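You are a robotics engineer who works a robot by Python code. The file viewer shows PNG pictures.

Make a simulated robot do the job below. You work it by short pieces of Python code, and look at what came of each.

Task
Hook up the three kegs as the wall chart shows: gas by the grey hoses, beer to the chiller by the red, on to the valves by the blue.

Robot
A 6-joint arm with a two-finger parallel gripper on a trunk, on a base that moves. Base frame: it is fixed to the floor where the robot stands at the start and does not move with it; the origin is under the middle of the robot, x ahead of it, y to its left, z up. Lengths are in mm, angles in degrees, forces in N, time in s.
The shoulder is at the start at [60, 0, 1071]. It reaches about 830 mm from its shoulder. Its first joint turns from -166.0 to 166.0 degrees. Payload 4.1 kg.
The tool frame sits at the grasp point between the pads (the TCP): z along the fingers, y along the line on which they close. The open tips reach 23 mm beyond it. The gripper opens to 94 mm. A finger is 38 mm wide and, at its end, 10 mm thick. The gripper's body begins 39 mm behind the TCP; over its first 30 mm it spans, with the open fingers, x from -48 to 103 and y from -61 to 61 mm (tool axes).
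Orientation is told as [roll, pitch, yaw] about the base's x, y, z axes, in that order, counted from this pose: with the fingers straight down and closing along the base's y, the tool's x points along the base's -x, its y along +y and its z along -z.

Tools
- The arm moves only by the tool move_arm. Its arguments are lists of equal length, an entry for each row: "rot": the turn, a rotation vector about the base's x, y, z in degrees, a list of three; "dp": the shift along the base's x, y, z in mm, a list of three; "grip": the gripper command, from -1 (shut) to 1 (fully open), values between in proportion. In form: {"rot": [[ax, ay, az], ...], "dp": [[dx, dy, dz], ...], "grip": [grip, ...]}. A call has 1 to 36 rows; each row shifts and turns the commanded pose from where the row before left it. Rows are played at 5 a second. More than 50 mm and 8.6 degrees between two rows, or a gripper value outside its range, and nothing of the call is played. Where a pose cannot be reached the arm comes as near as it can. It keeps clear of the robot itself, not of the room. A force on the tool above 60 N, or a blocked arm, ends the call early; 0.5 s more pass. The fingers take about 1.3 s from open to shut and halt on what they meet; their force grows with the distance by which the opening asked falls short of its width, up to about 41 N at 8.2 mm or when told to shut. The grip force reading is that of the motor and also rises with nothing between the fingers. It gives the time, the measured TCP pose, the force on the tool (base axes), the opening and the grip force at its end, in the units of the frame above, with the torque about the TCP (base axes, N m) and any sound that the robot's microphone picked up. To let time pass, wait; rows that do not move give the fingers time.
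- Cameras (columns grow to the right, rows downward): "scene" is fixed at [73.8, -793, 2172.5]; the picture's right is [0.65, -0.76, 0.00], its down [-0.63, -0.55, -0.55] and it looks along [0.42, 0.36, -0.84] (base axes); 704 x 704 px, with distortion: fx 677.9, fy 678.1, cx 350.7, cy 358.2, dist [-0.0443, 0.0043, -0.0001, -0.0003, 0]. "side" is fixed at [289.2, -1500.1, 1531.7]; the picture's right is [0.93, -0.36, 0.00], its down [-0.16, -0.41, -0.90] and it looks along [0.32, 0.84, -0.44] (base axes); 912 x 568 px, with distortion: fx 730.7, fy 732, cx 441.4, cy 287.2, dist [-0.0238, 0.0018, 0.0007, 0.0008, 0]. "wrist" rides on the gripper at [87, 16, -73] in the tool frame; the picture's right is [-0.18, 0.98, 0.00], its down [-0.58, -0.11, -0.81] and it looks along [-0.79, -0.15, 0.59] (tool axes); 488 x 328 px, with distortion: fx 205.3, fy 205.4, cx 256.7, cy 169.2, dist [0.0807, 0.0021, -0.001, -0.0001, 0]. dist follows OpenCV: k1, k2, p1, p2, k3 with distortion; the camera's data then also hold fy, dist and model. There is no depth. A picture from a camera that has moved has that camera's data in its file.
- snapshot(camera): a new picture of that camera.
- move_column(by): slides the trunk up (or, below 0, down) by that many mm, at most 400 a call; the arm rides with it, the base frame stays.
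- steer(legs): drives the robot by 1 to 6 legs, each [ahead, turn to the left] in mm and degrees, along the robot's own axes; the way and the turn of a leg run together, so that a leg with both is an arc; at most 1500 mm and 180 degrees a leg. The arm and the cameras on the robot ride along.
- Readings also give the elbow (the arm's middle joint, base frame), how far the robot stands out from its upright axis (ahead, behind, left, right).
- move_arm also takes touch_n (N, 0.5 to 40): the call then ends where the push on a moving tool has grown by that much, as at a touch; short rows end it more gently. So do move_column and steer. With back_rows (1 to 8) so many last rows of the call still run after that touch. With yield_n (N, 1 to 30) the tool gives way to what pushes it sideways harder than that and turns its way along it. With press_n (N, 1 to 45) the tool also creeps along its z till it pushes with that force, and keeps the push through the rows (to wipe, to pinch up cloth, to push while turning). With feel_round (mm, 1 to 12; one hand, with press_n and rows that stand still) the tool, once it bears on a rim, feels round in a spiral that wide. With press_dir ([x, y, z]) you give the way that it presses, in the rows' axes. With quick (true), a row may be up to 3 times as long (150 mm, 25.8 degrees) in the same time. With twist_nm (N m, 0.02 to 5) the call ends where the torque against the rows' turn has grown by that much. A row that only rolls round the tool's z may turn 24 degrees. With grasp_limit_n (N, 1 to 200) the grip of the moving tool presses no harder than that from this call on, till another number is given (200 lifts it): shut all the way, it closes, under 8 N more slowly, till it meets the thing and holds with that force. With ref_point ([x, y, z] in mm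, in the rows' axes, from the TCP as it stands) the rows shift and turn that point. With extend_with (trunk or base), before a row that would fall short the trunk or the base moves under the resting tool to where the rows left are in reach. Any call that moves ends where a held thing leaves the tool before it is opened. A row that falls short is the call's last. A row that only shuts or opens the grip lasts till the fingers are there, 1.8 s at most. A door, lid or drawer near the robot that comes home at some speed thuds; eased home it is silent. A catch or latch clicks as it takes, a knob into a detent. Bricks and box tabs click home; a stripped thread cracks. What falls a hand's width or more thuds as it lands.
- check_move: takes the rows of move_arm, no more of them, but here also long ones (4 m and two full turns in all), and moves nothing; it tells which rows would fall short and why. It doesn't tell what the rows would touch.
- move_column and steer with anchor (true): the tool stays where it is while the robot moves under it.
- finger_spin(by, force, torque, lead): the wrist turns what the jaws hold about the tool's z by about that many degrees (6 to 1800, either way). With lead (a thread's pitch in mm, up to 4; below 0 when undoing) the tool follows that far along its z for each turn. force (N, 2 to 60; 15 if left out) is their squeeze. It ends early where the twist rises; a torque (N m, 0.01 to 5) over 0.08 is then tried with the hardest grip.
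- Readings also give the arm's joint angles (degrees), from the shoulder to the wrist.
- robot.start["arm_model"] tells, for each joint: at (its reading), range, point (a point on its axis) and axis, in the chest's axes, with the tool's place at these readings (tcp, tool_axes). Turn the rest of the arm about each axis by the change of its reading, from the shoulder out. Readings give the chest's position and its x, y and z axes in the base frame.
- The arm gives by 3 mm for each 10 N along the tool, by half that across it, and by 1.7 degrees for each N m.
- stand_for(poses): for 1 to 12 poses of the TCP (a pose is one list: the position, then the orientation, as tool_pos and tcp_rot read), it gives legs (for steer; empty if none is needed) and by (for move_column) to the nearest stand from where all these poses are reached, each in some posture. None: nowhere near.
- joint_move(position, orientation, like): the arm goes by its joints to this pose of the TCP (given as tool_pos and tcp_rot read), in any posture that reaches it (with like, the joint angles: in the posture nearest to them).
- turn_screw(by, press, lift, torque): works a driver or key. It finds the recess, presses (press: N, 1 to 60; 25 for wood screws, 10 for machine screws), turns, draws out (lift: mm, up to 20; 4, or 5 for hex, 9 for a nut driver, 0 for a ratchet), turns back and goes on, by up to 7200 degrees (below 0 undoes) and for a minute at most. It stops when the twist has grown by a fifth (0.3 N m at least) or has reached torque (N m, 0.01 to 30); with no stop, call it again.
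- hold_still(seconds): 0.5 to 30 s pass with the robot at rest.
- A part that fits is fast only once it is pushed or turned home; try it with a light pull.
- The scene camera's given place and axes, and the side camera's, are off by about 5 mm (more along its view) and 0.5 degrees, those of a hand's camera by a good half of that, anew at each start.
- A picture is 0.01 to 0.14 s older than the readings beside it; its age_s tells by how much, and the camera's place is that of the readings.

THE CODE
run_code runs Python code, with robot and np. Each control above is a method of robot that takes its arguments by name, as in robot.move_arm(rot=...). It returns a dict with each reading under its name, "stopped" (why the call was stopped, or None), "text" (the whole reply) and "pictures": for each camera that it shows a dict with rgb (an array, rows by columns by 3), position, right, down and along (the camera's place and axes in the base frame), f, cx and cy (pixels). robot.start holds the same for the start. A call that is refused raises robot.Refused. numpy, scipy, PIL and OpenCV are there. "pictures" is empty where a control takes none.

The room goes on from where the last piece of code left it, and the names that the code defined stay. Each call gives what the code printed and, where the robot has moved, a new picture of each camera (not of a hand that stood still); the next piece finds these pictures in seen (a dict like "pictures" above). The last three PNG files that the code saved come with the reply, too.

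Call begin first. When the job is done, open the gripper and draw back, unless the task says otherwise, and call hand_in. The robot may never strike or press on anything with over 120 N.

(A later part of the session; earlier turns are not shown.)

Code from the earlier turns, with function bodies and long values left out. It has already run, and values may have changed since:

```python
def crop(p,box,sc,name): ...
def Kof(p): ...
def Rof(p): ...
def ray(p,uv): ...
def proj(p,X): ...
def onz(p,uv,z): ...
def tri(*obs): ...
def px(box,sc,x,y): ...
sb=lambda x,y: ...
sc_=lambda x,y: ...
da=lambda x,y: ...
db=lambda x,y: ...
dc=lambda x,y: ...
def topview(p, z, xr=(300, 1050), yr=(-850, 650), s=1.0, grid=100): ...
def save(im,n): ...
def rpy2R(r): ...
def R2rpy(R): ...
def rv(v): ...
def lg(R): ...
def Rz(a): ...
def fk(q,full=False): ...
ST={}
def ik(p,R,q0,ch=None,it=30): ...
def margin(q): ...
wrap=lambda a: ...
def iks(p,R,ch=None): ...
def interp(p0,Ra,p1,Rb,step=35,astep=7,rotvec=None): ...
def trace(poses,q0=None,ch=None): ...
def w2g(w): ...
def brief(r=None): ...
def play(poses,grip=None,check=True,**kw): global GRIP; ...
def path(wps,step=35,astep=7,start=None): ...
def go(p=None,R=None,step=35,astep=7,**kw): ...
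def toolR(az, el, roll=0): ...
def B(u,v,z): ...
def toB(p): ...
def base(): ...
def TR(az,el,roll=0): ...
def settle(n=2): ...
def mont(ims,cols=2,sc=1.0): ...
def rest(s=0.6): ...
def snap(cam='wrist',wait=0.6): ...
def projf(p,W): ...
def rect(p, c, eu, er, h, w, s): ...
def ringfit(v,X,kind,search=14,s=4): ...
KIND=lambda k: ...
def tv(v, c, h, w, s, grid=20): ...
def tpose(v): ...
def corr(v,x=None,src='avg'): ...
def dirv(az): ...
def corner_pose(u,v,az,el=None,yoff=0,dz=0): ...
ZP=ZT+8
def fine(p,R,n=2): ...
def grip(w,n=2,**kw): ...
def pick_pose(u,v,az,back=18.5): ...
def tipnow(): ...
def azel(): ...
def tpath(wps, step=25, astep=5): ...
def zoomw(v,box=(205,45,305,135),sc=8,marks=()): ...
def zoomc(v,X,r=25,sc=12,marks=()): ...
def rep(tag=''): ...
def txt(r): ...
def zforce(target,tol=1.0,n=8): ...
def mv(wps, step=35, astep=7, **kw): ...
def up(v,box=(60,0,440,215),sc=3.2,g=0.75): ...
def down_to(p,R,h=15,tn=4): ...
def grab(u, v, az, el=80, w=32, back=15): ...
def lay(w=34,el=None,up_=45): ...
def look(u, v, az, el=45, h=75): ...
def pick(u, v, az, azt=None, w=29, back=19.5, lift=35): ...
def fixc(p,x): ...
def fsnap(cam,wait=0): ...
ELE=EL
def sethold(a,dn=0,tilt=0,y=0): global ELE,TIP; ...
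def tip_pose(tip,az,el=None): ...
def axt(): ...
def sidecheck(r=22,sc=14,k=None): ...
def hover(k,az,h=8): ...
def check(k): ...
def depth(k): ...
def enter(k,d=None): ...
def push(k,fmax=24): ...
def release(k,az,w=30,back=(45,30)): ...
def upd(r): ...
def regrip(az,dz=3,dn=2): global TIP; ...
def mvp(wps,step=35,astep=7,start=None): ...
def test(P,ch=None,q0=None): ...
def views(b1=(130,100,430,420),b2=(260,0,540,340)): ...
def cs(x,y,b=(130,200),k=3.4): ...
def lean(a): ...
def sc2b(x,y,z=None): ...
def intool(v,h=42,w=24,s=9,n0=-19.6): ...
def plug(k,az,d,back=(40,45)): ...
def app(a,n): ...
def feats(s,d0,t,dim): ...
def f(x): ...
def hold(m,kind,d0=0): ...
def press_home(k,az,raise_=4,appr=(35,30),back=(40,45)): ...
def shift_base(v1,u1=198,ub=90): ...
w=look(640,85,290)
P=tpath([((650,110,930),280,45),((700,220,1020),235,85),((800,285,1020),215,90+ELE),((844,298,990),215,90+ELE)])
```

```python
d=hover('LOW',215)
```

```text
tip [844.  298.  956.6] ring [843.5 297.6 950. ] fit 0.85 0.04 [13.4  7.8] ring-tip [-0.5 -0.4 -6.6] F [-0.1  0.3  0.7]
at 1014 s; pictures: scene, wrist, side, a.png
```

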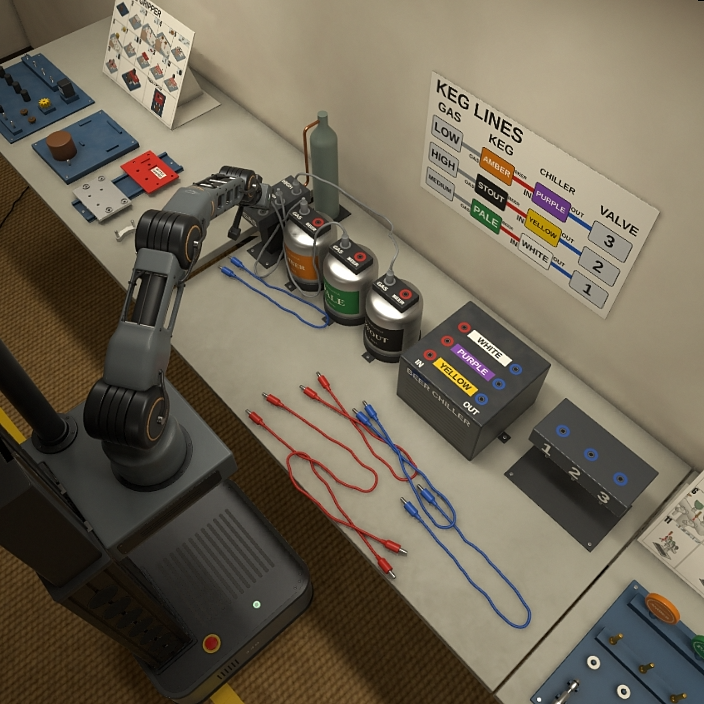

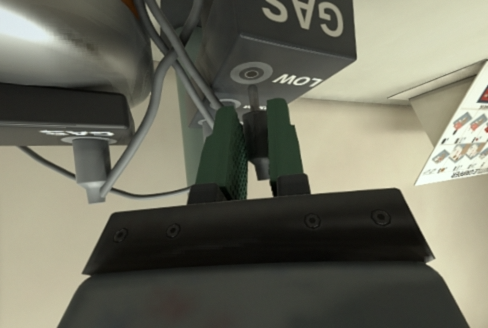

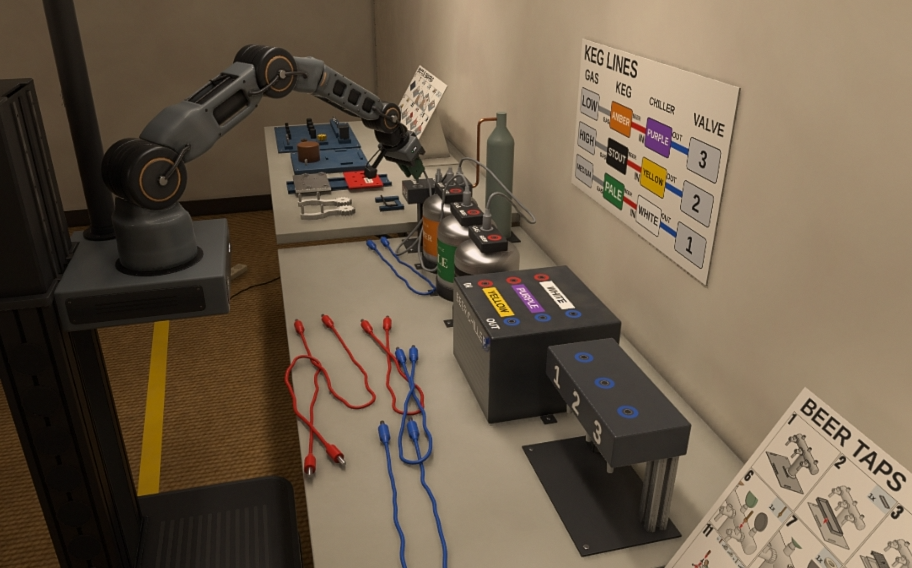

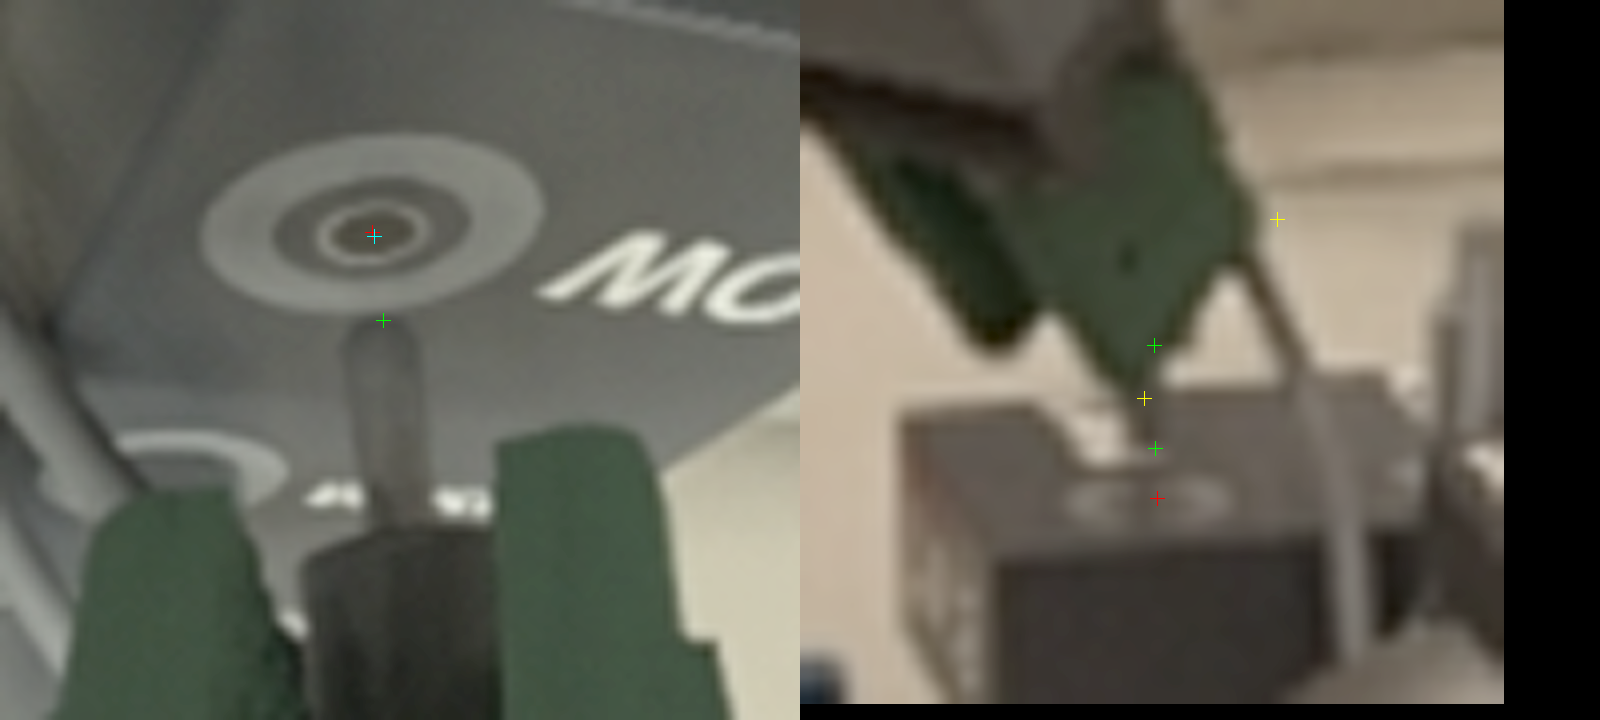

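```python
ok=plug('LOW',215,d-dirv(215)*1.3+ST['R'][:,1]*0.2);print(ok)
```

```text
entered 4.9 tip [845.1 298.1 945.1] F [-0.5 -0.3  1.6] T [-0.04, -0.03, -0.01] w 16.4  {}
  d 5.7 F [-0.7  0.4  4.2]   d 7.1 F [-0.9 -0.4  6.9]   d 11.2 F [-0.4 -0.1  3.5]   d 11.5 F [-0.2 -0.5  5.7]   d 12.0 F [-0.4 -0.5  9.5]   d 12.8 F [ 0.1 -0.9 11.2]   d 13.1 F [-2.7 -0.  11.3]   d 13.8 F [-3.7 -2.8 13.5]   d 14.2 F [-2.9 -0.4 13.6]   d 14.2 F [-1.6 -1.6 16.1] [heard snap ]   d 16.4 F [-3.7 -0.2 14.2] snap
pushed 16.4 heard True tip [844.4 299.5 933.6] F [-2.1 -1.1 16.6] T [0.11, -0.05, 0.04] w 16.4  {}
pull 16.8 tip [844.  299.9 933.2] F [-1.2  0.1 -5.9] T [0.02, 0.04, 0.0] w 16.4  {}
clear tip [811.8 276.9 975. ] F [ 0.1 -0.3 -0.2] T [-0.01, 0.03, 0.0] w 30.8  {}
True
at 1033 s; pictures: scene, wrist, side, b.png
```

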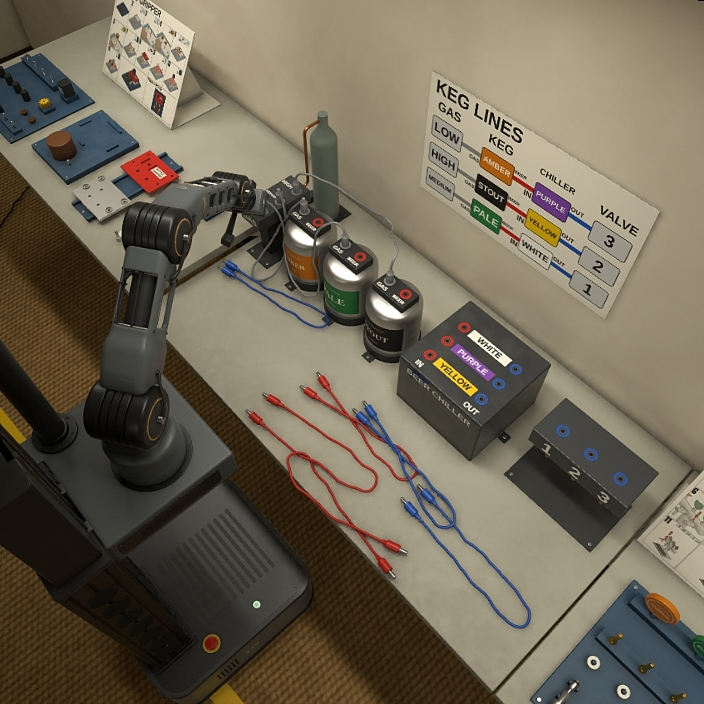

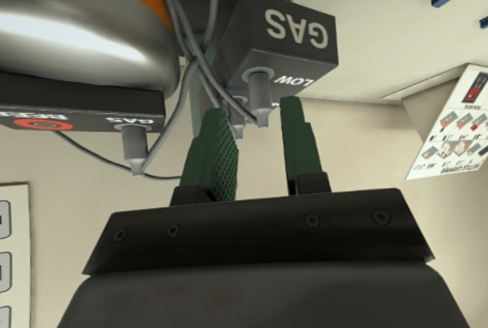

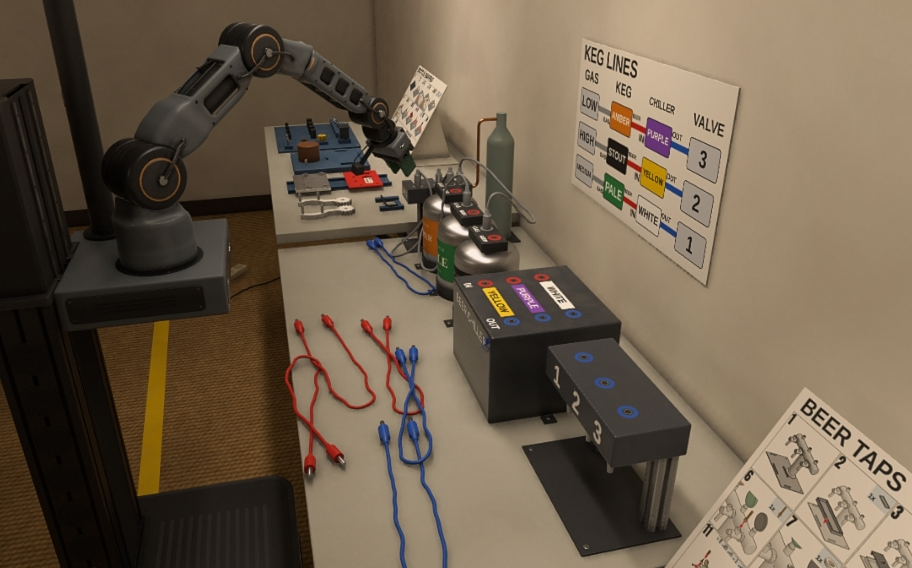

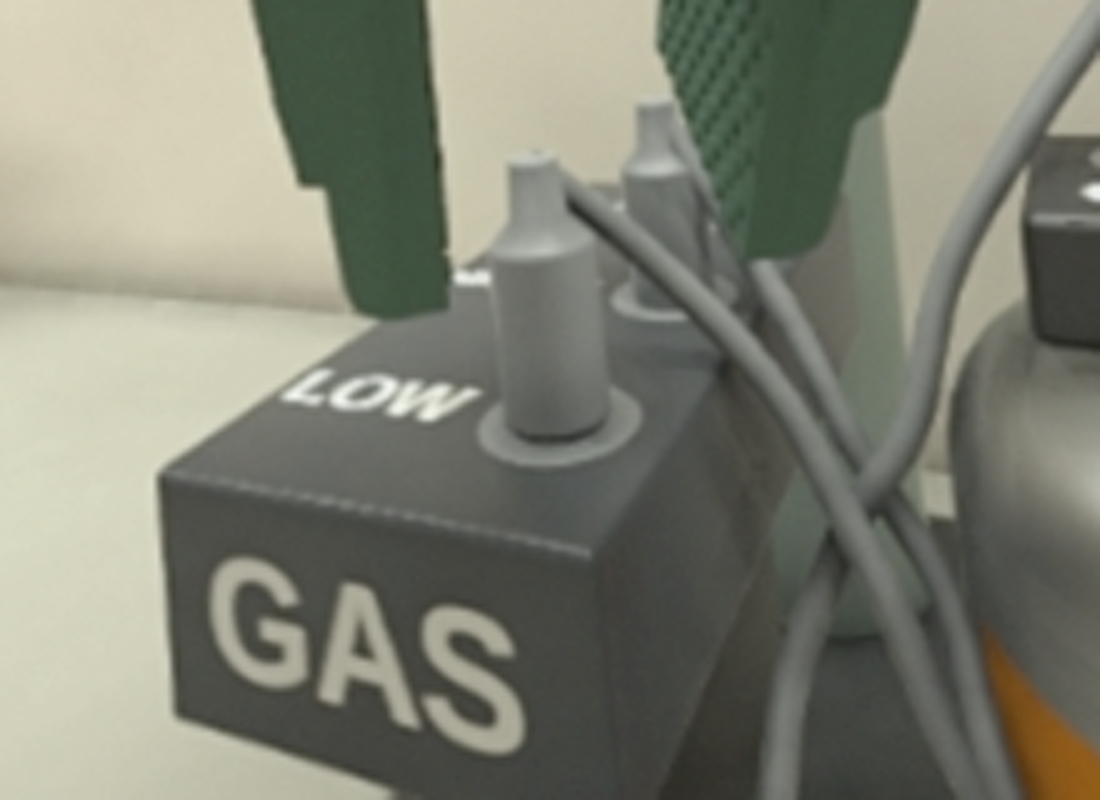

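```python
press_home('LOW',208)
```

```text
held tip [843.  298.2 933.3] F [ 0.4 -0.7  0.3] T [-0.05, -0.01, -0.06] w 16.4  {}
  d 16.7 F 2.8  d 16.7 F 6.2  d 16.7 F 9.5  d 16.7 F 10.8  d 17.4 F 10.8  d 17.7 F 11.3  d 17.7 F 14.1  d 17.7 F 16.3  d 17.7 F 17.8  d 17.7 F 19.4
moved -0.8
at 1054 s; pictures: scene, wrist, side, a.png, b.png
```

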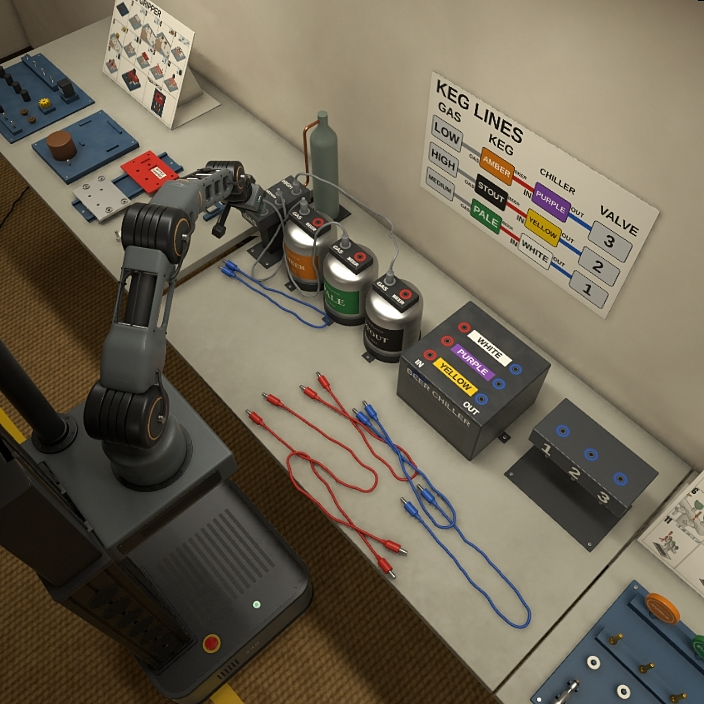

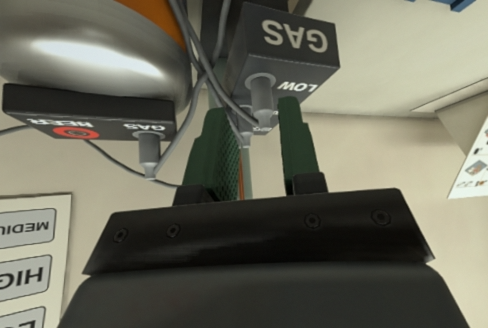

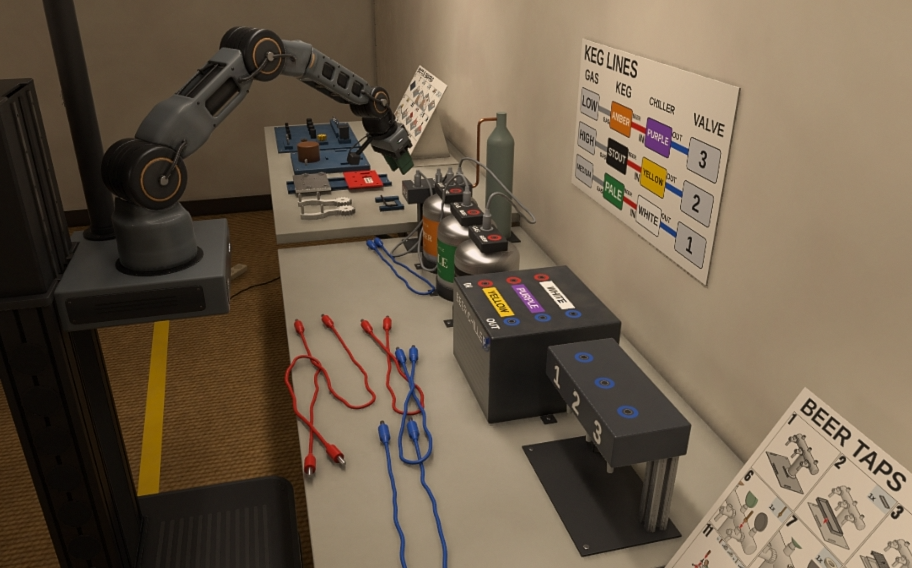

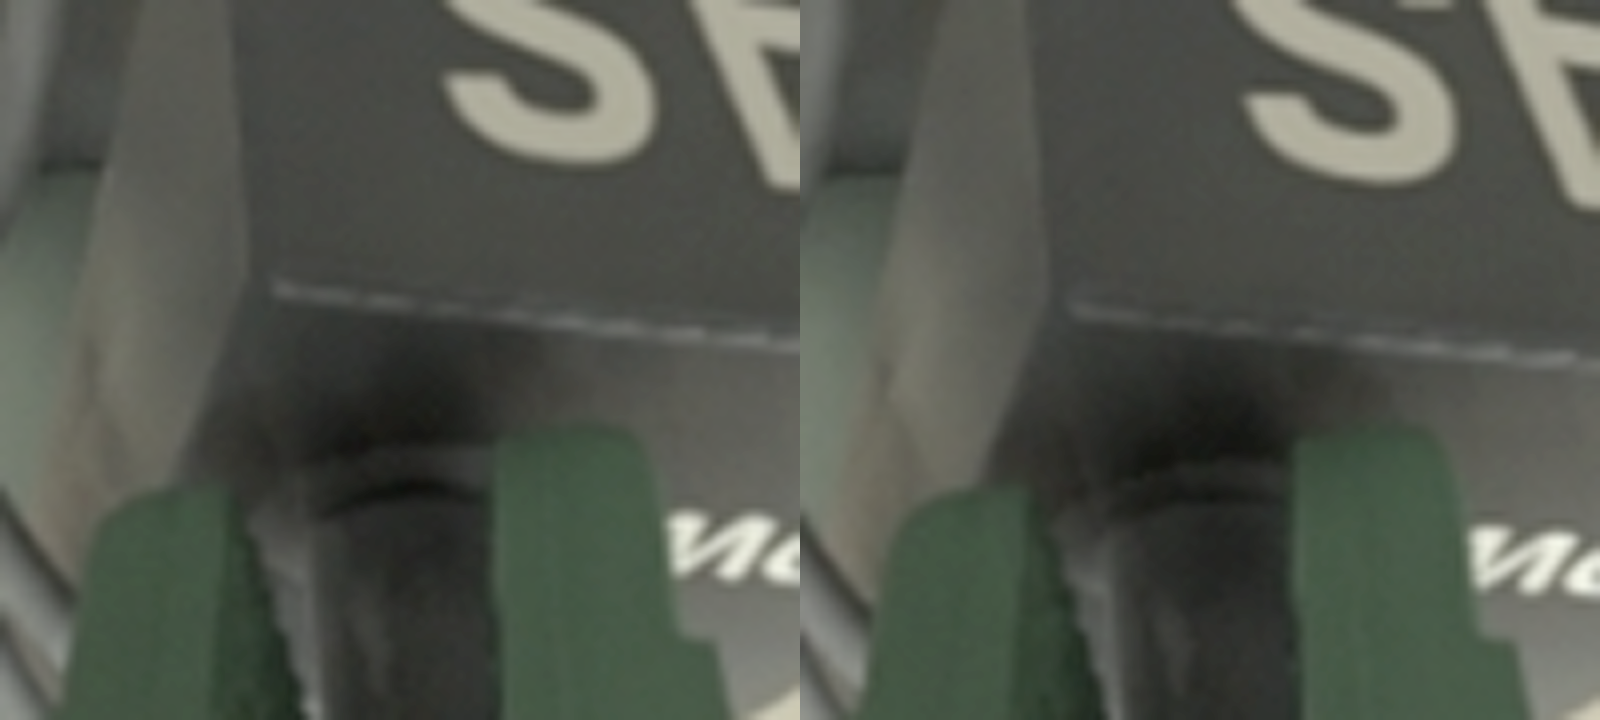

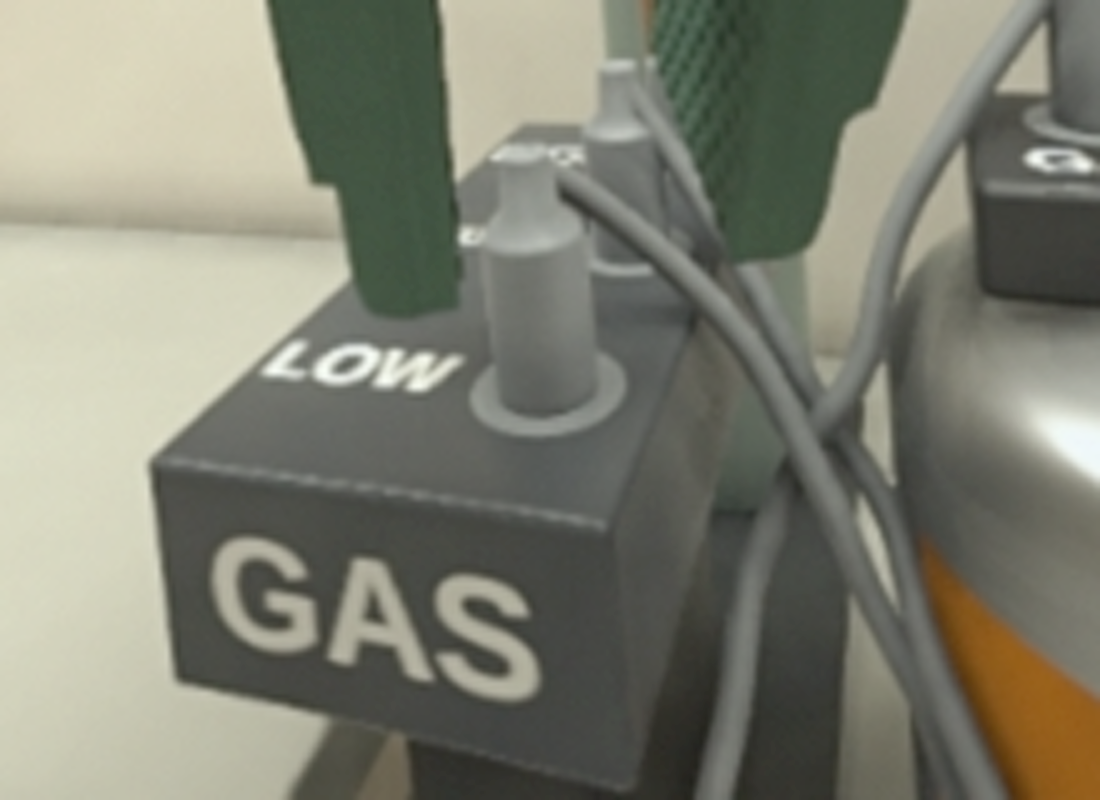

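```python
mv([((740,220,1080),205,105),((600,-100,1000),220,85),((560,-230,930),270,70)],grip=1)
w1=corr(snap());save(tv(w1,(550,-280,ZP),130,170,3.5,20),'b.png')
mv([((560,-380,930),270,70)])
w2=corr(snap());save(tv(w2,(550,-450,ZP),130,170,3.5,20),'c.png');brief()
```

```text
t 1061.4 p [ 508.1 -447.5  930.8] rpy [0.2, 19.7, 82.8] F [ 0.  -0.5  0.5] w 94.1 0.0 q [ 36.2  33.4 122.6 -53.4  19.9 -76.1] stop: None
at 1061 s; pictures: scene, wrist, side, b.png, c.png
```

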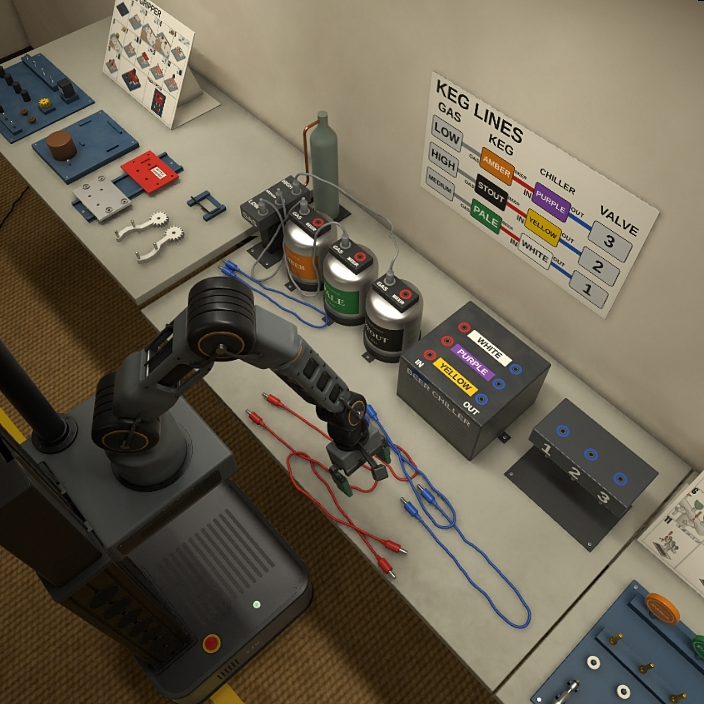

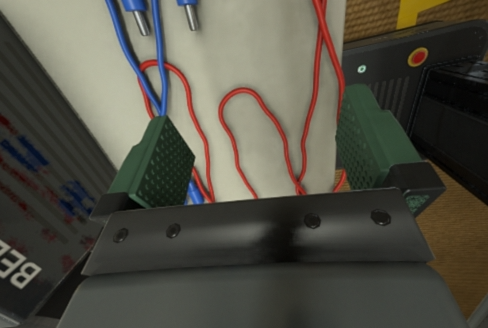

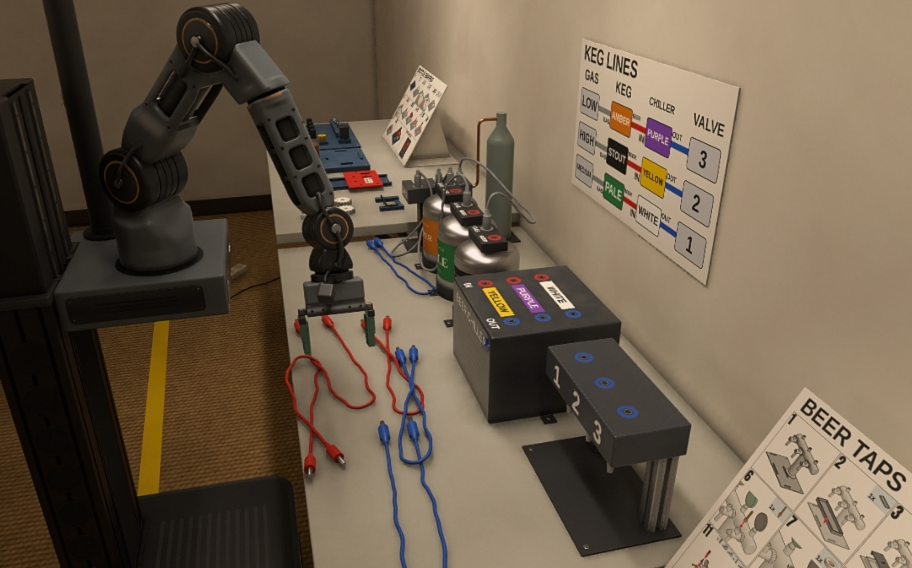

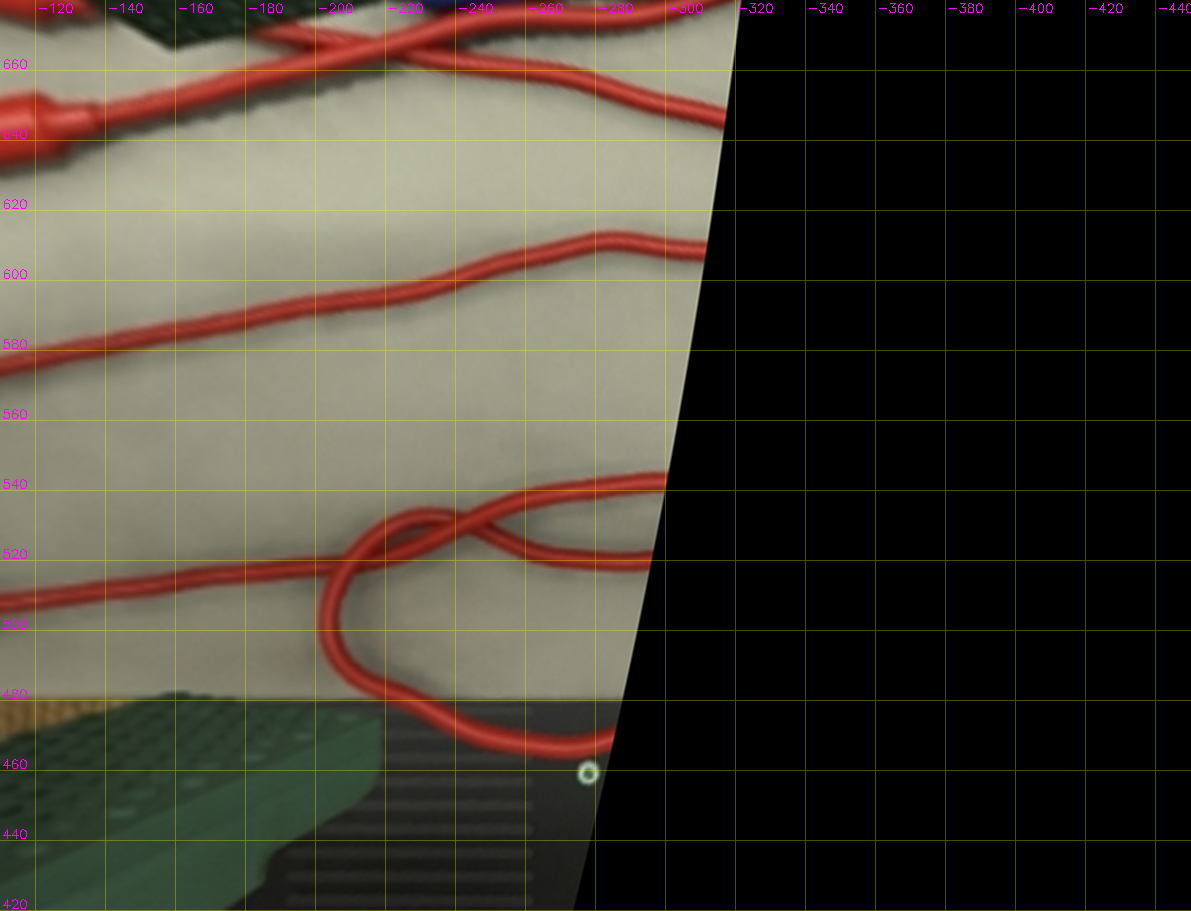

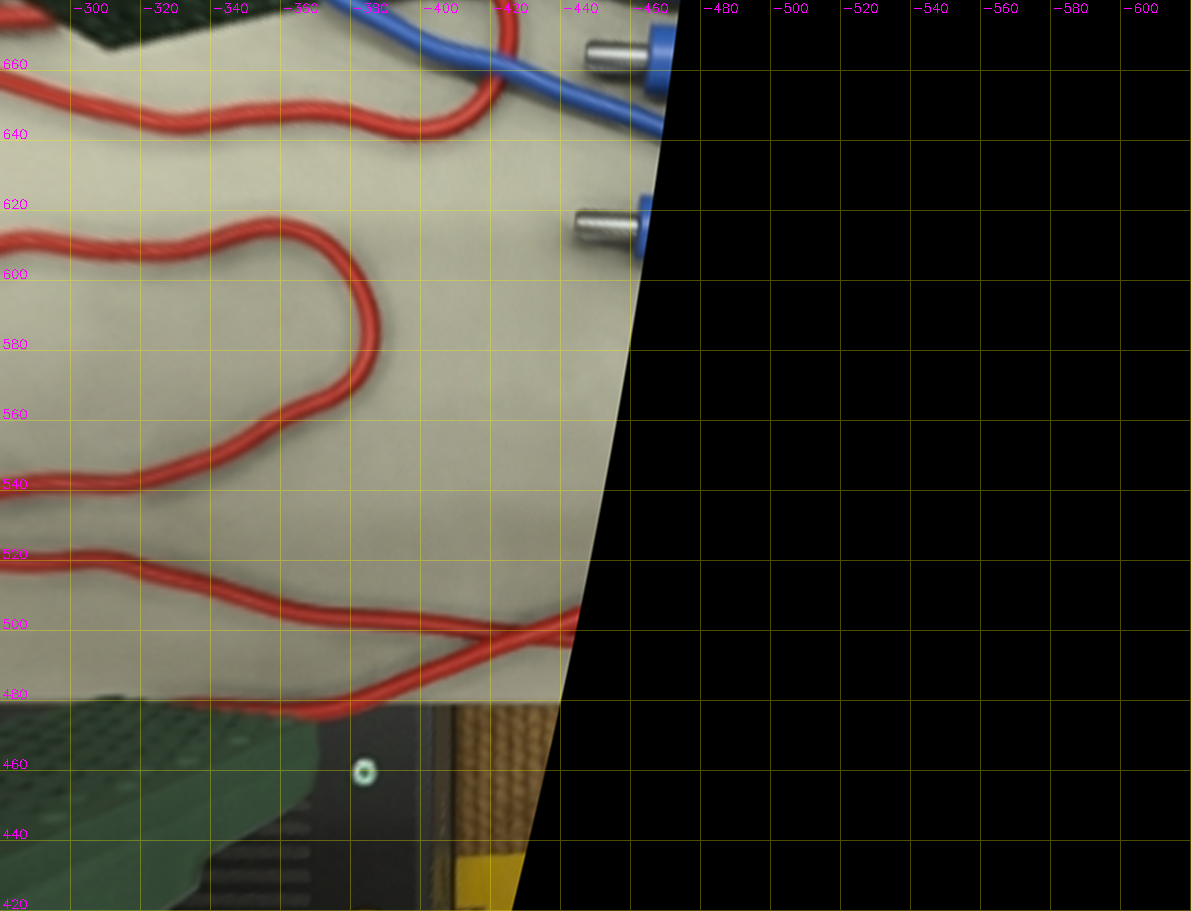

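```python
mv([((535,-490,880),285,80)])
w=corr(snap());save(tv(w,(520,-500,ZP),60,60,7,10),'a.png');brief()
```

```text
t 1063.2 p [ 470.8 -552.   879. ] rpy [0.0, 10.0, 98.2] F [ 0.2 -0.1  0.2] w 94.1 0.1 q [  53.3   47.6  103.9  -10.9   19.5 -148.6] stop: None
at 1063 s; pictures: scene, wrist, side, a.png
```

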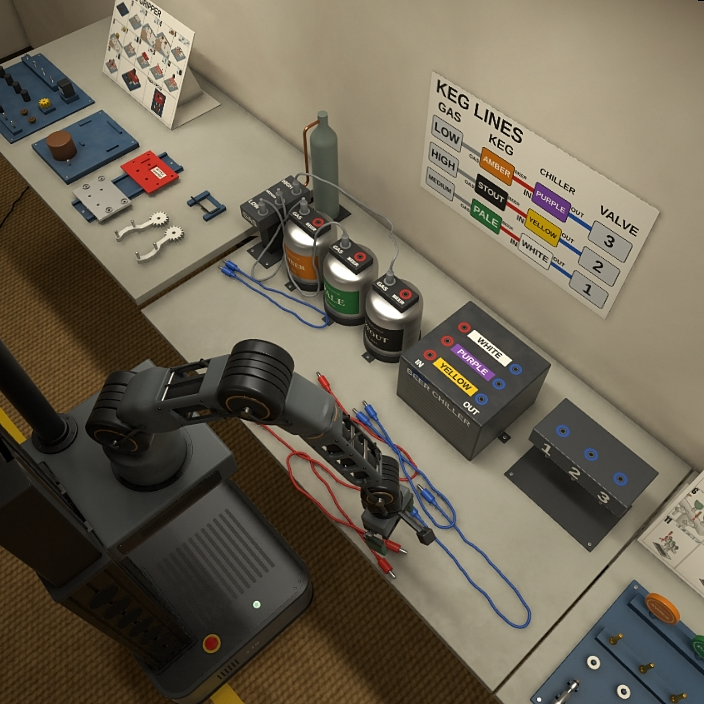

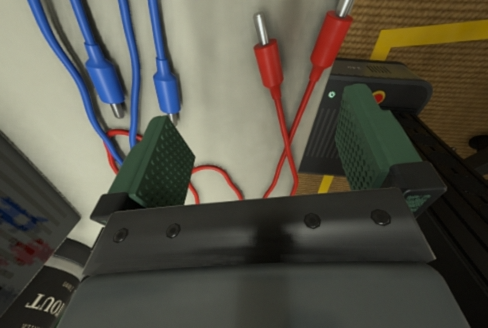

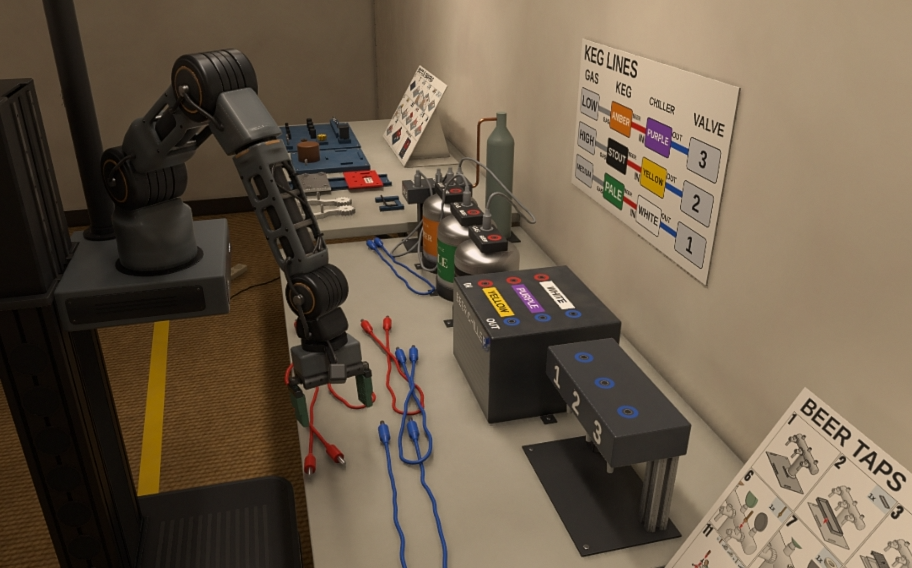

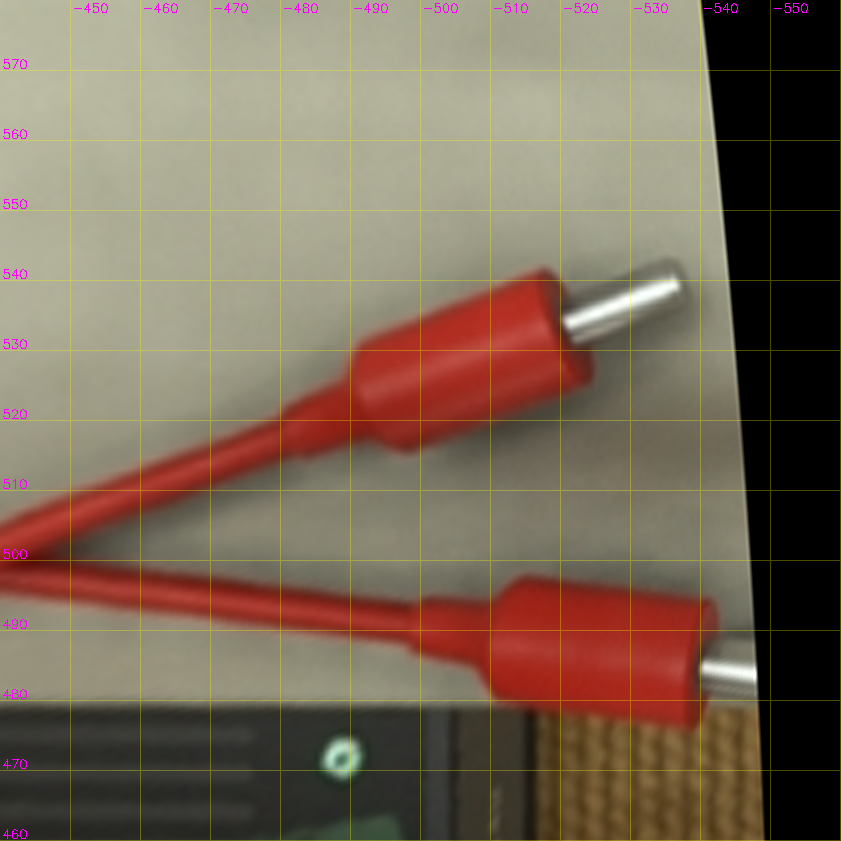

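```python
mv([((535,-490,920),200,90),((530,-505,900),110,90)])
grab(528.3,-507,110.3,el=90,w=28,back=19)
mv([((535,-490,860),110,90),((570,-400,1000),130,100),((600,-330,1120),150,120)],step=15,touch_n=5);rest(1);brief()
views((220,280,520,620),(240,200,520,540))
```

```text
t 1074.6 p [ 462.1 -567.5  802.6] rpy [0.0, 0.0, -76.7] F [-1.4 -0.9  4.3] w 16.8 40.9 q [56.3 62.9 88.6  0.  28.5 13.1] stop: None
t 1091.1 p [ 555. -400. 1121.] rpy [-0.2, -29.7, -37.0] F [ 0.  -0.5 -1. ] w 16.8 40.8 q [ 34.6   0.5 129.    6.3  21.1 -10.1] stop: None
at 1093 s; pictures: scene, wrist, side, b.png, c.png
```

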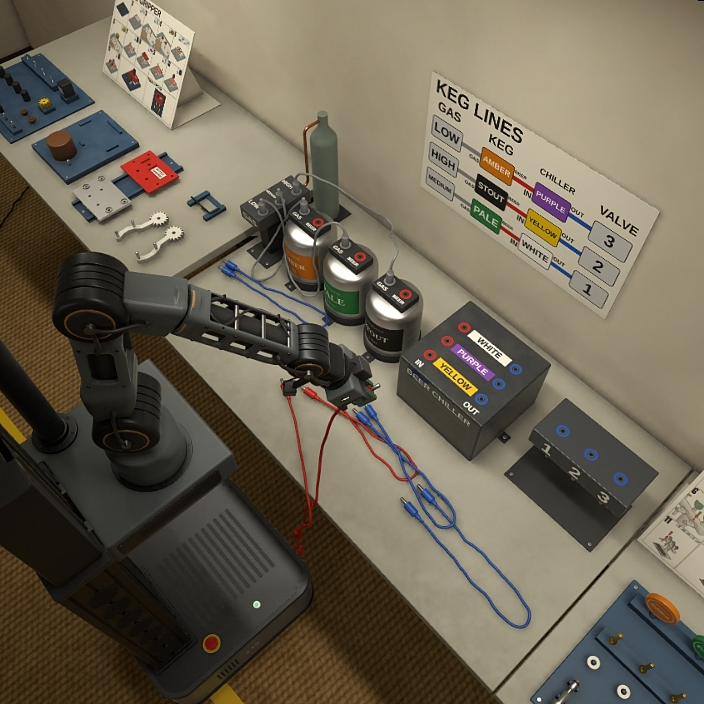

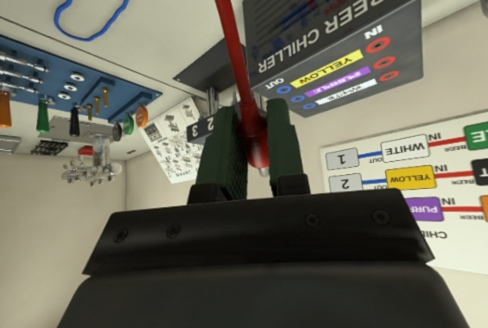

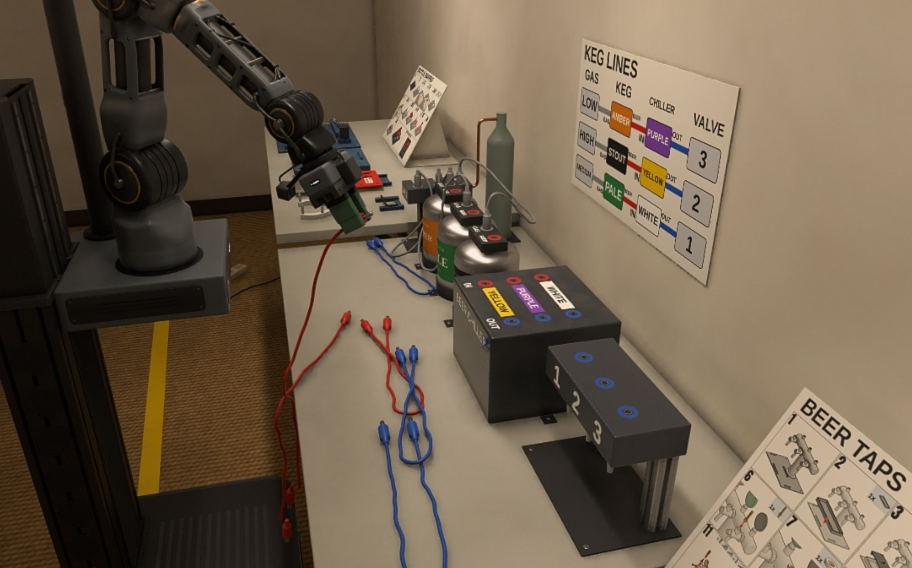

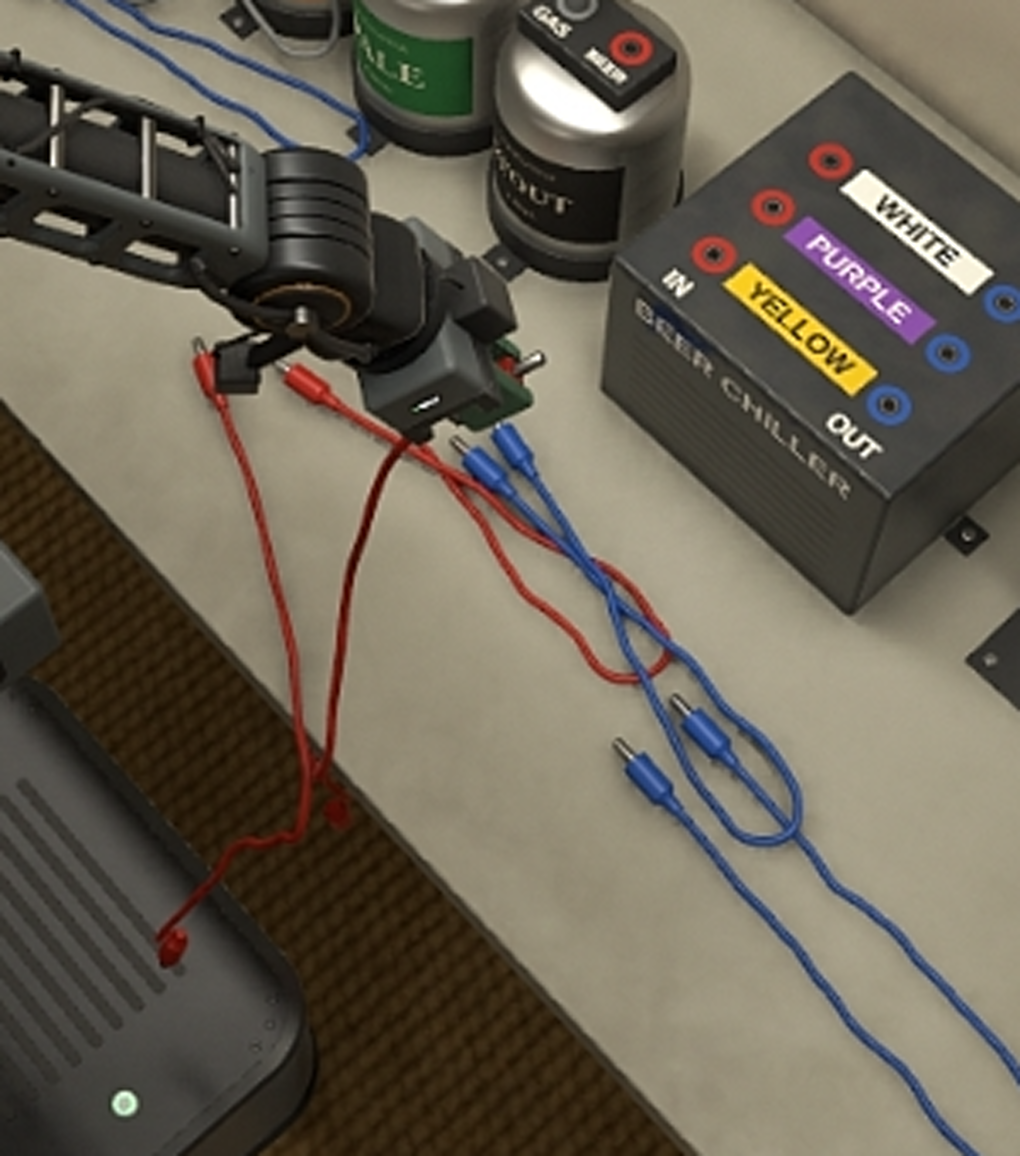

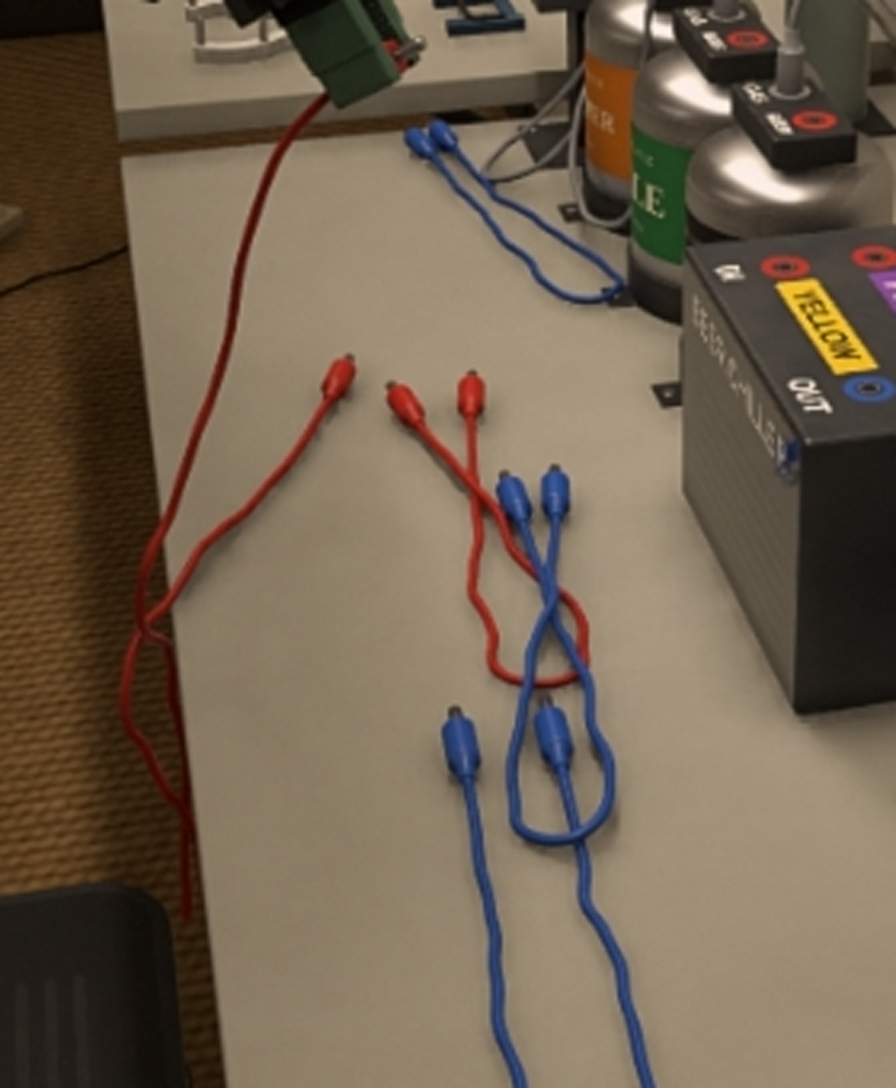

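```python
a=snap('scene',0);b=snap('side',0)
crop(a,(250,360,370,590),5,'b.png');crop(b,(245,290,385,568),4,'c.png');brief()
```

```text
t 1091.9 p [ 555.  -400.  1121.1] rpy [-0.2, -29.7, -37.0] F [ 0.1 -0.3 -0.4] w 16.8 40.8 q [ 34.6   0.5 129.    6.3  21.1 -10.1] stop: None
at 1097 s; pictures: b.png, c.png
```

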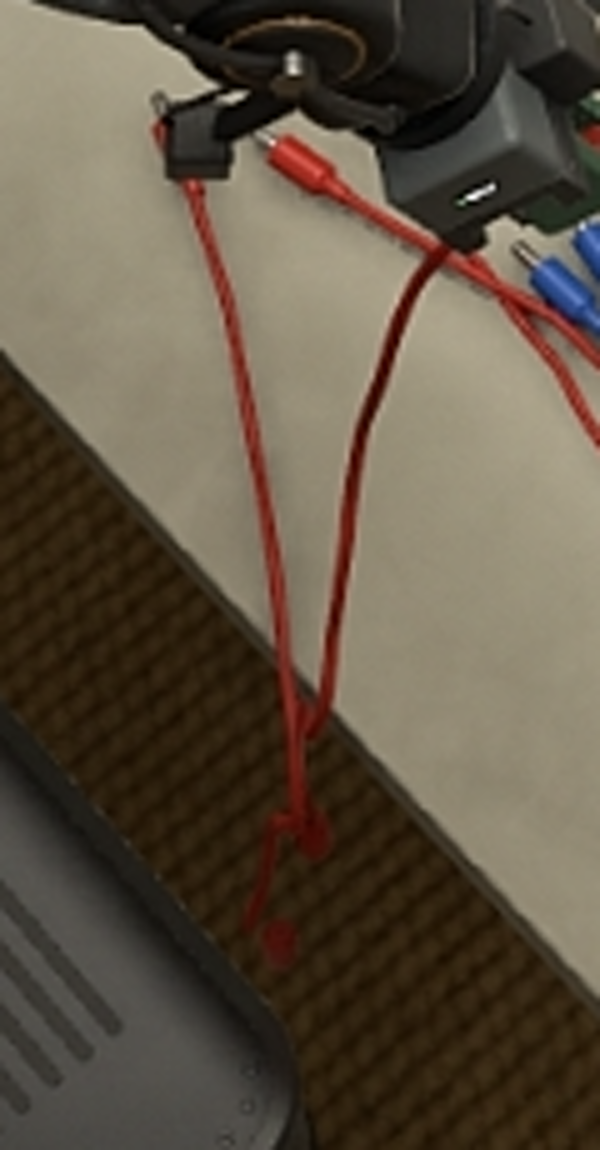

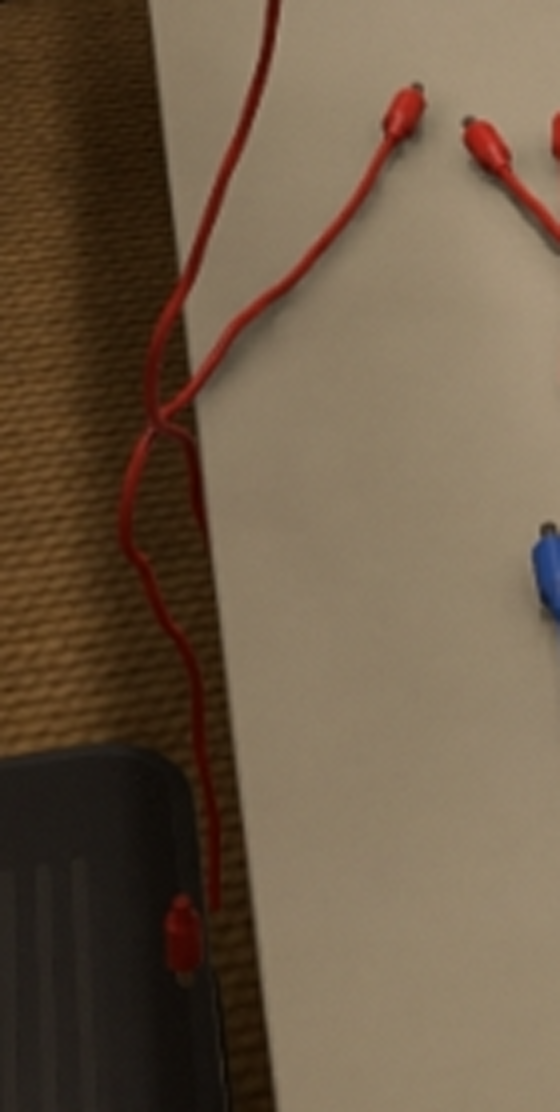

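```python
def v2():
    crop(snap('scene',0),(220,300,520,620),3.2,'b.png');crop(snap('side',0),(240,200,540,568),3,'c.png')
rest(2)
mv([((690,-350,1085),152,122),((770,-370,1040),155,125),((810,-380,1050),155,125)],step=8,touch_n=5);rest(1);brief();v2()
```

```text
t 1114.2 p [ 754.9 -477.8 1048.6] rpy [0.2, -35.2, -31.9] F [-0.4  0.4 -0.7] w 16.8 41.5 q [27.4 39.  88.4  5.6 17.5 -7.5] stop: None
at 1115 s; pictures: scene, wrist, side, b.png, c.png
```

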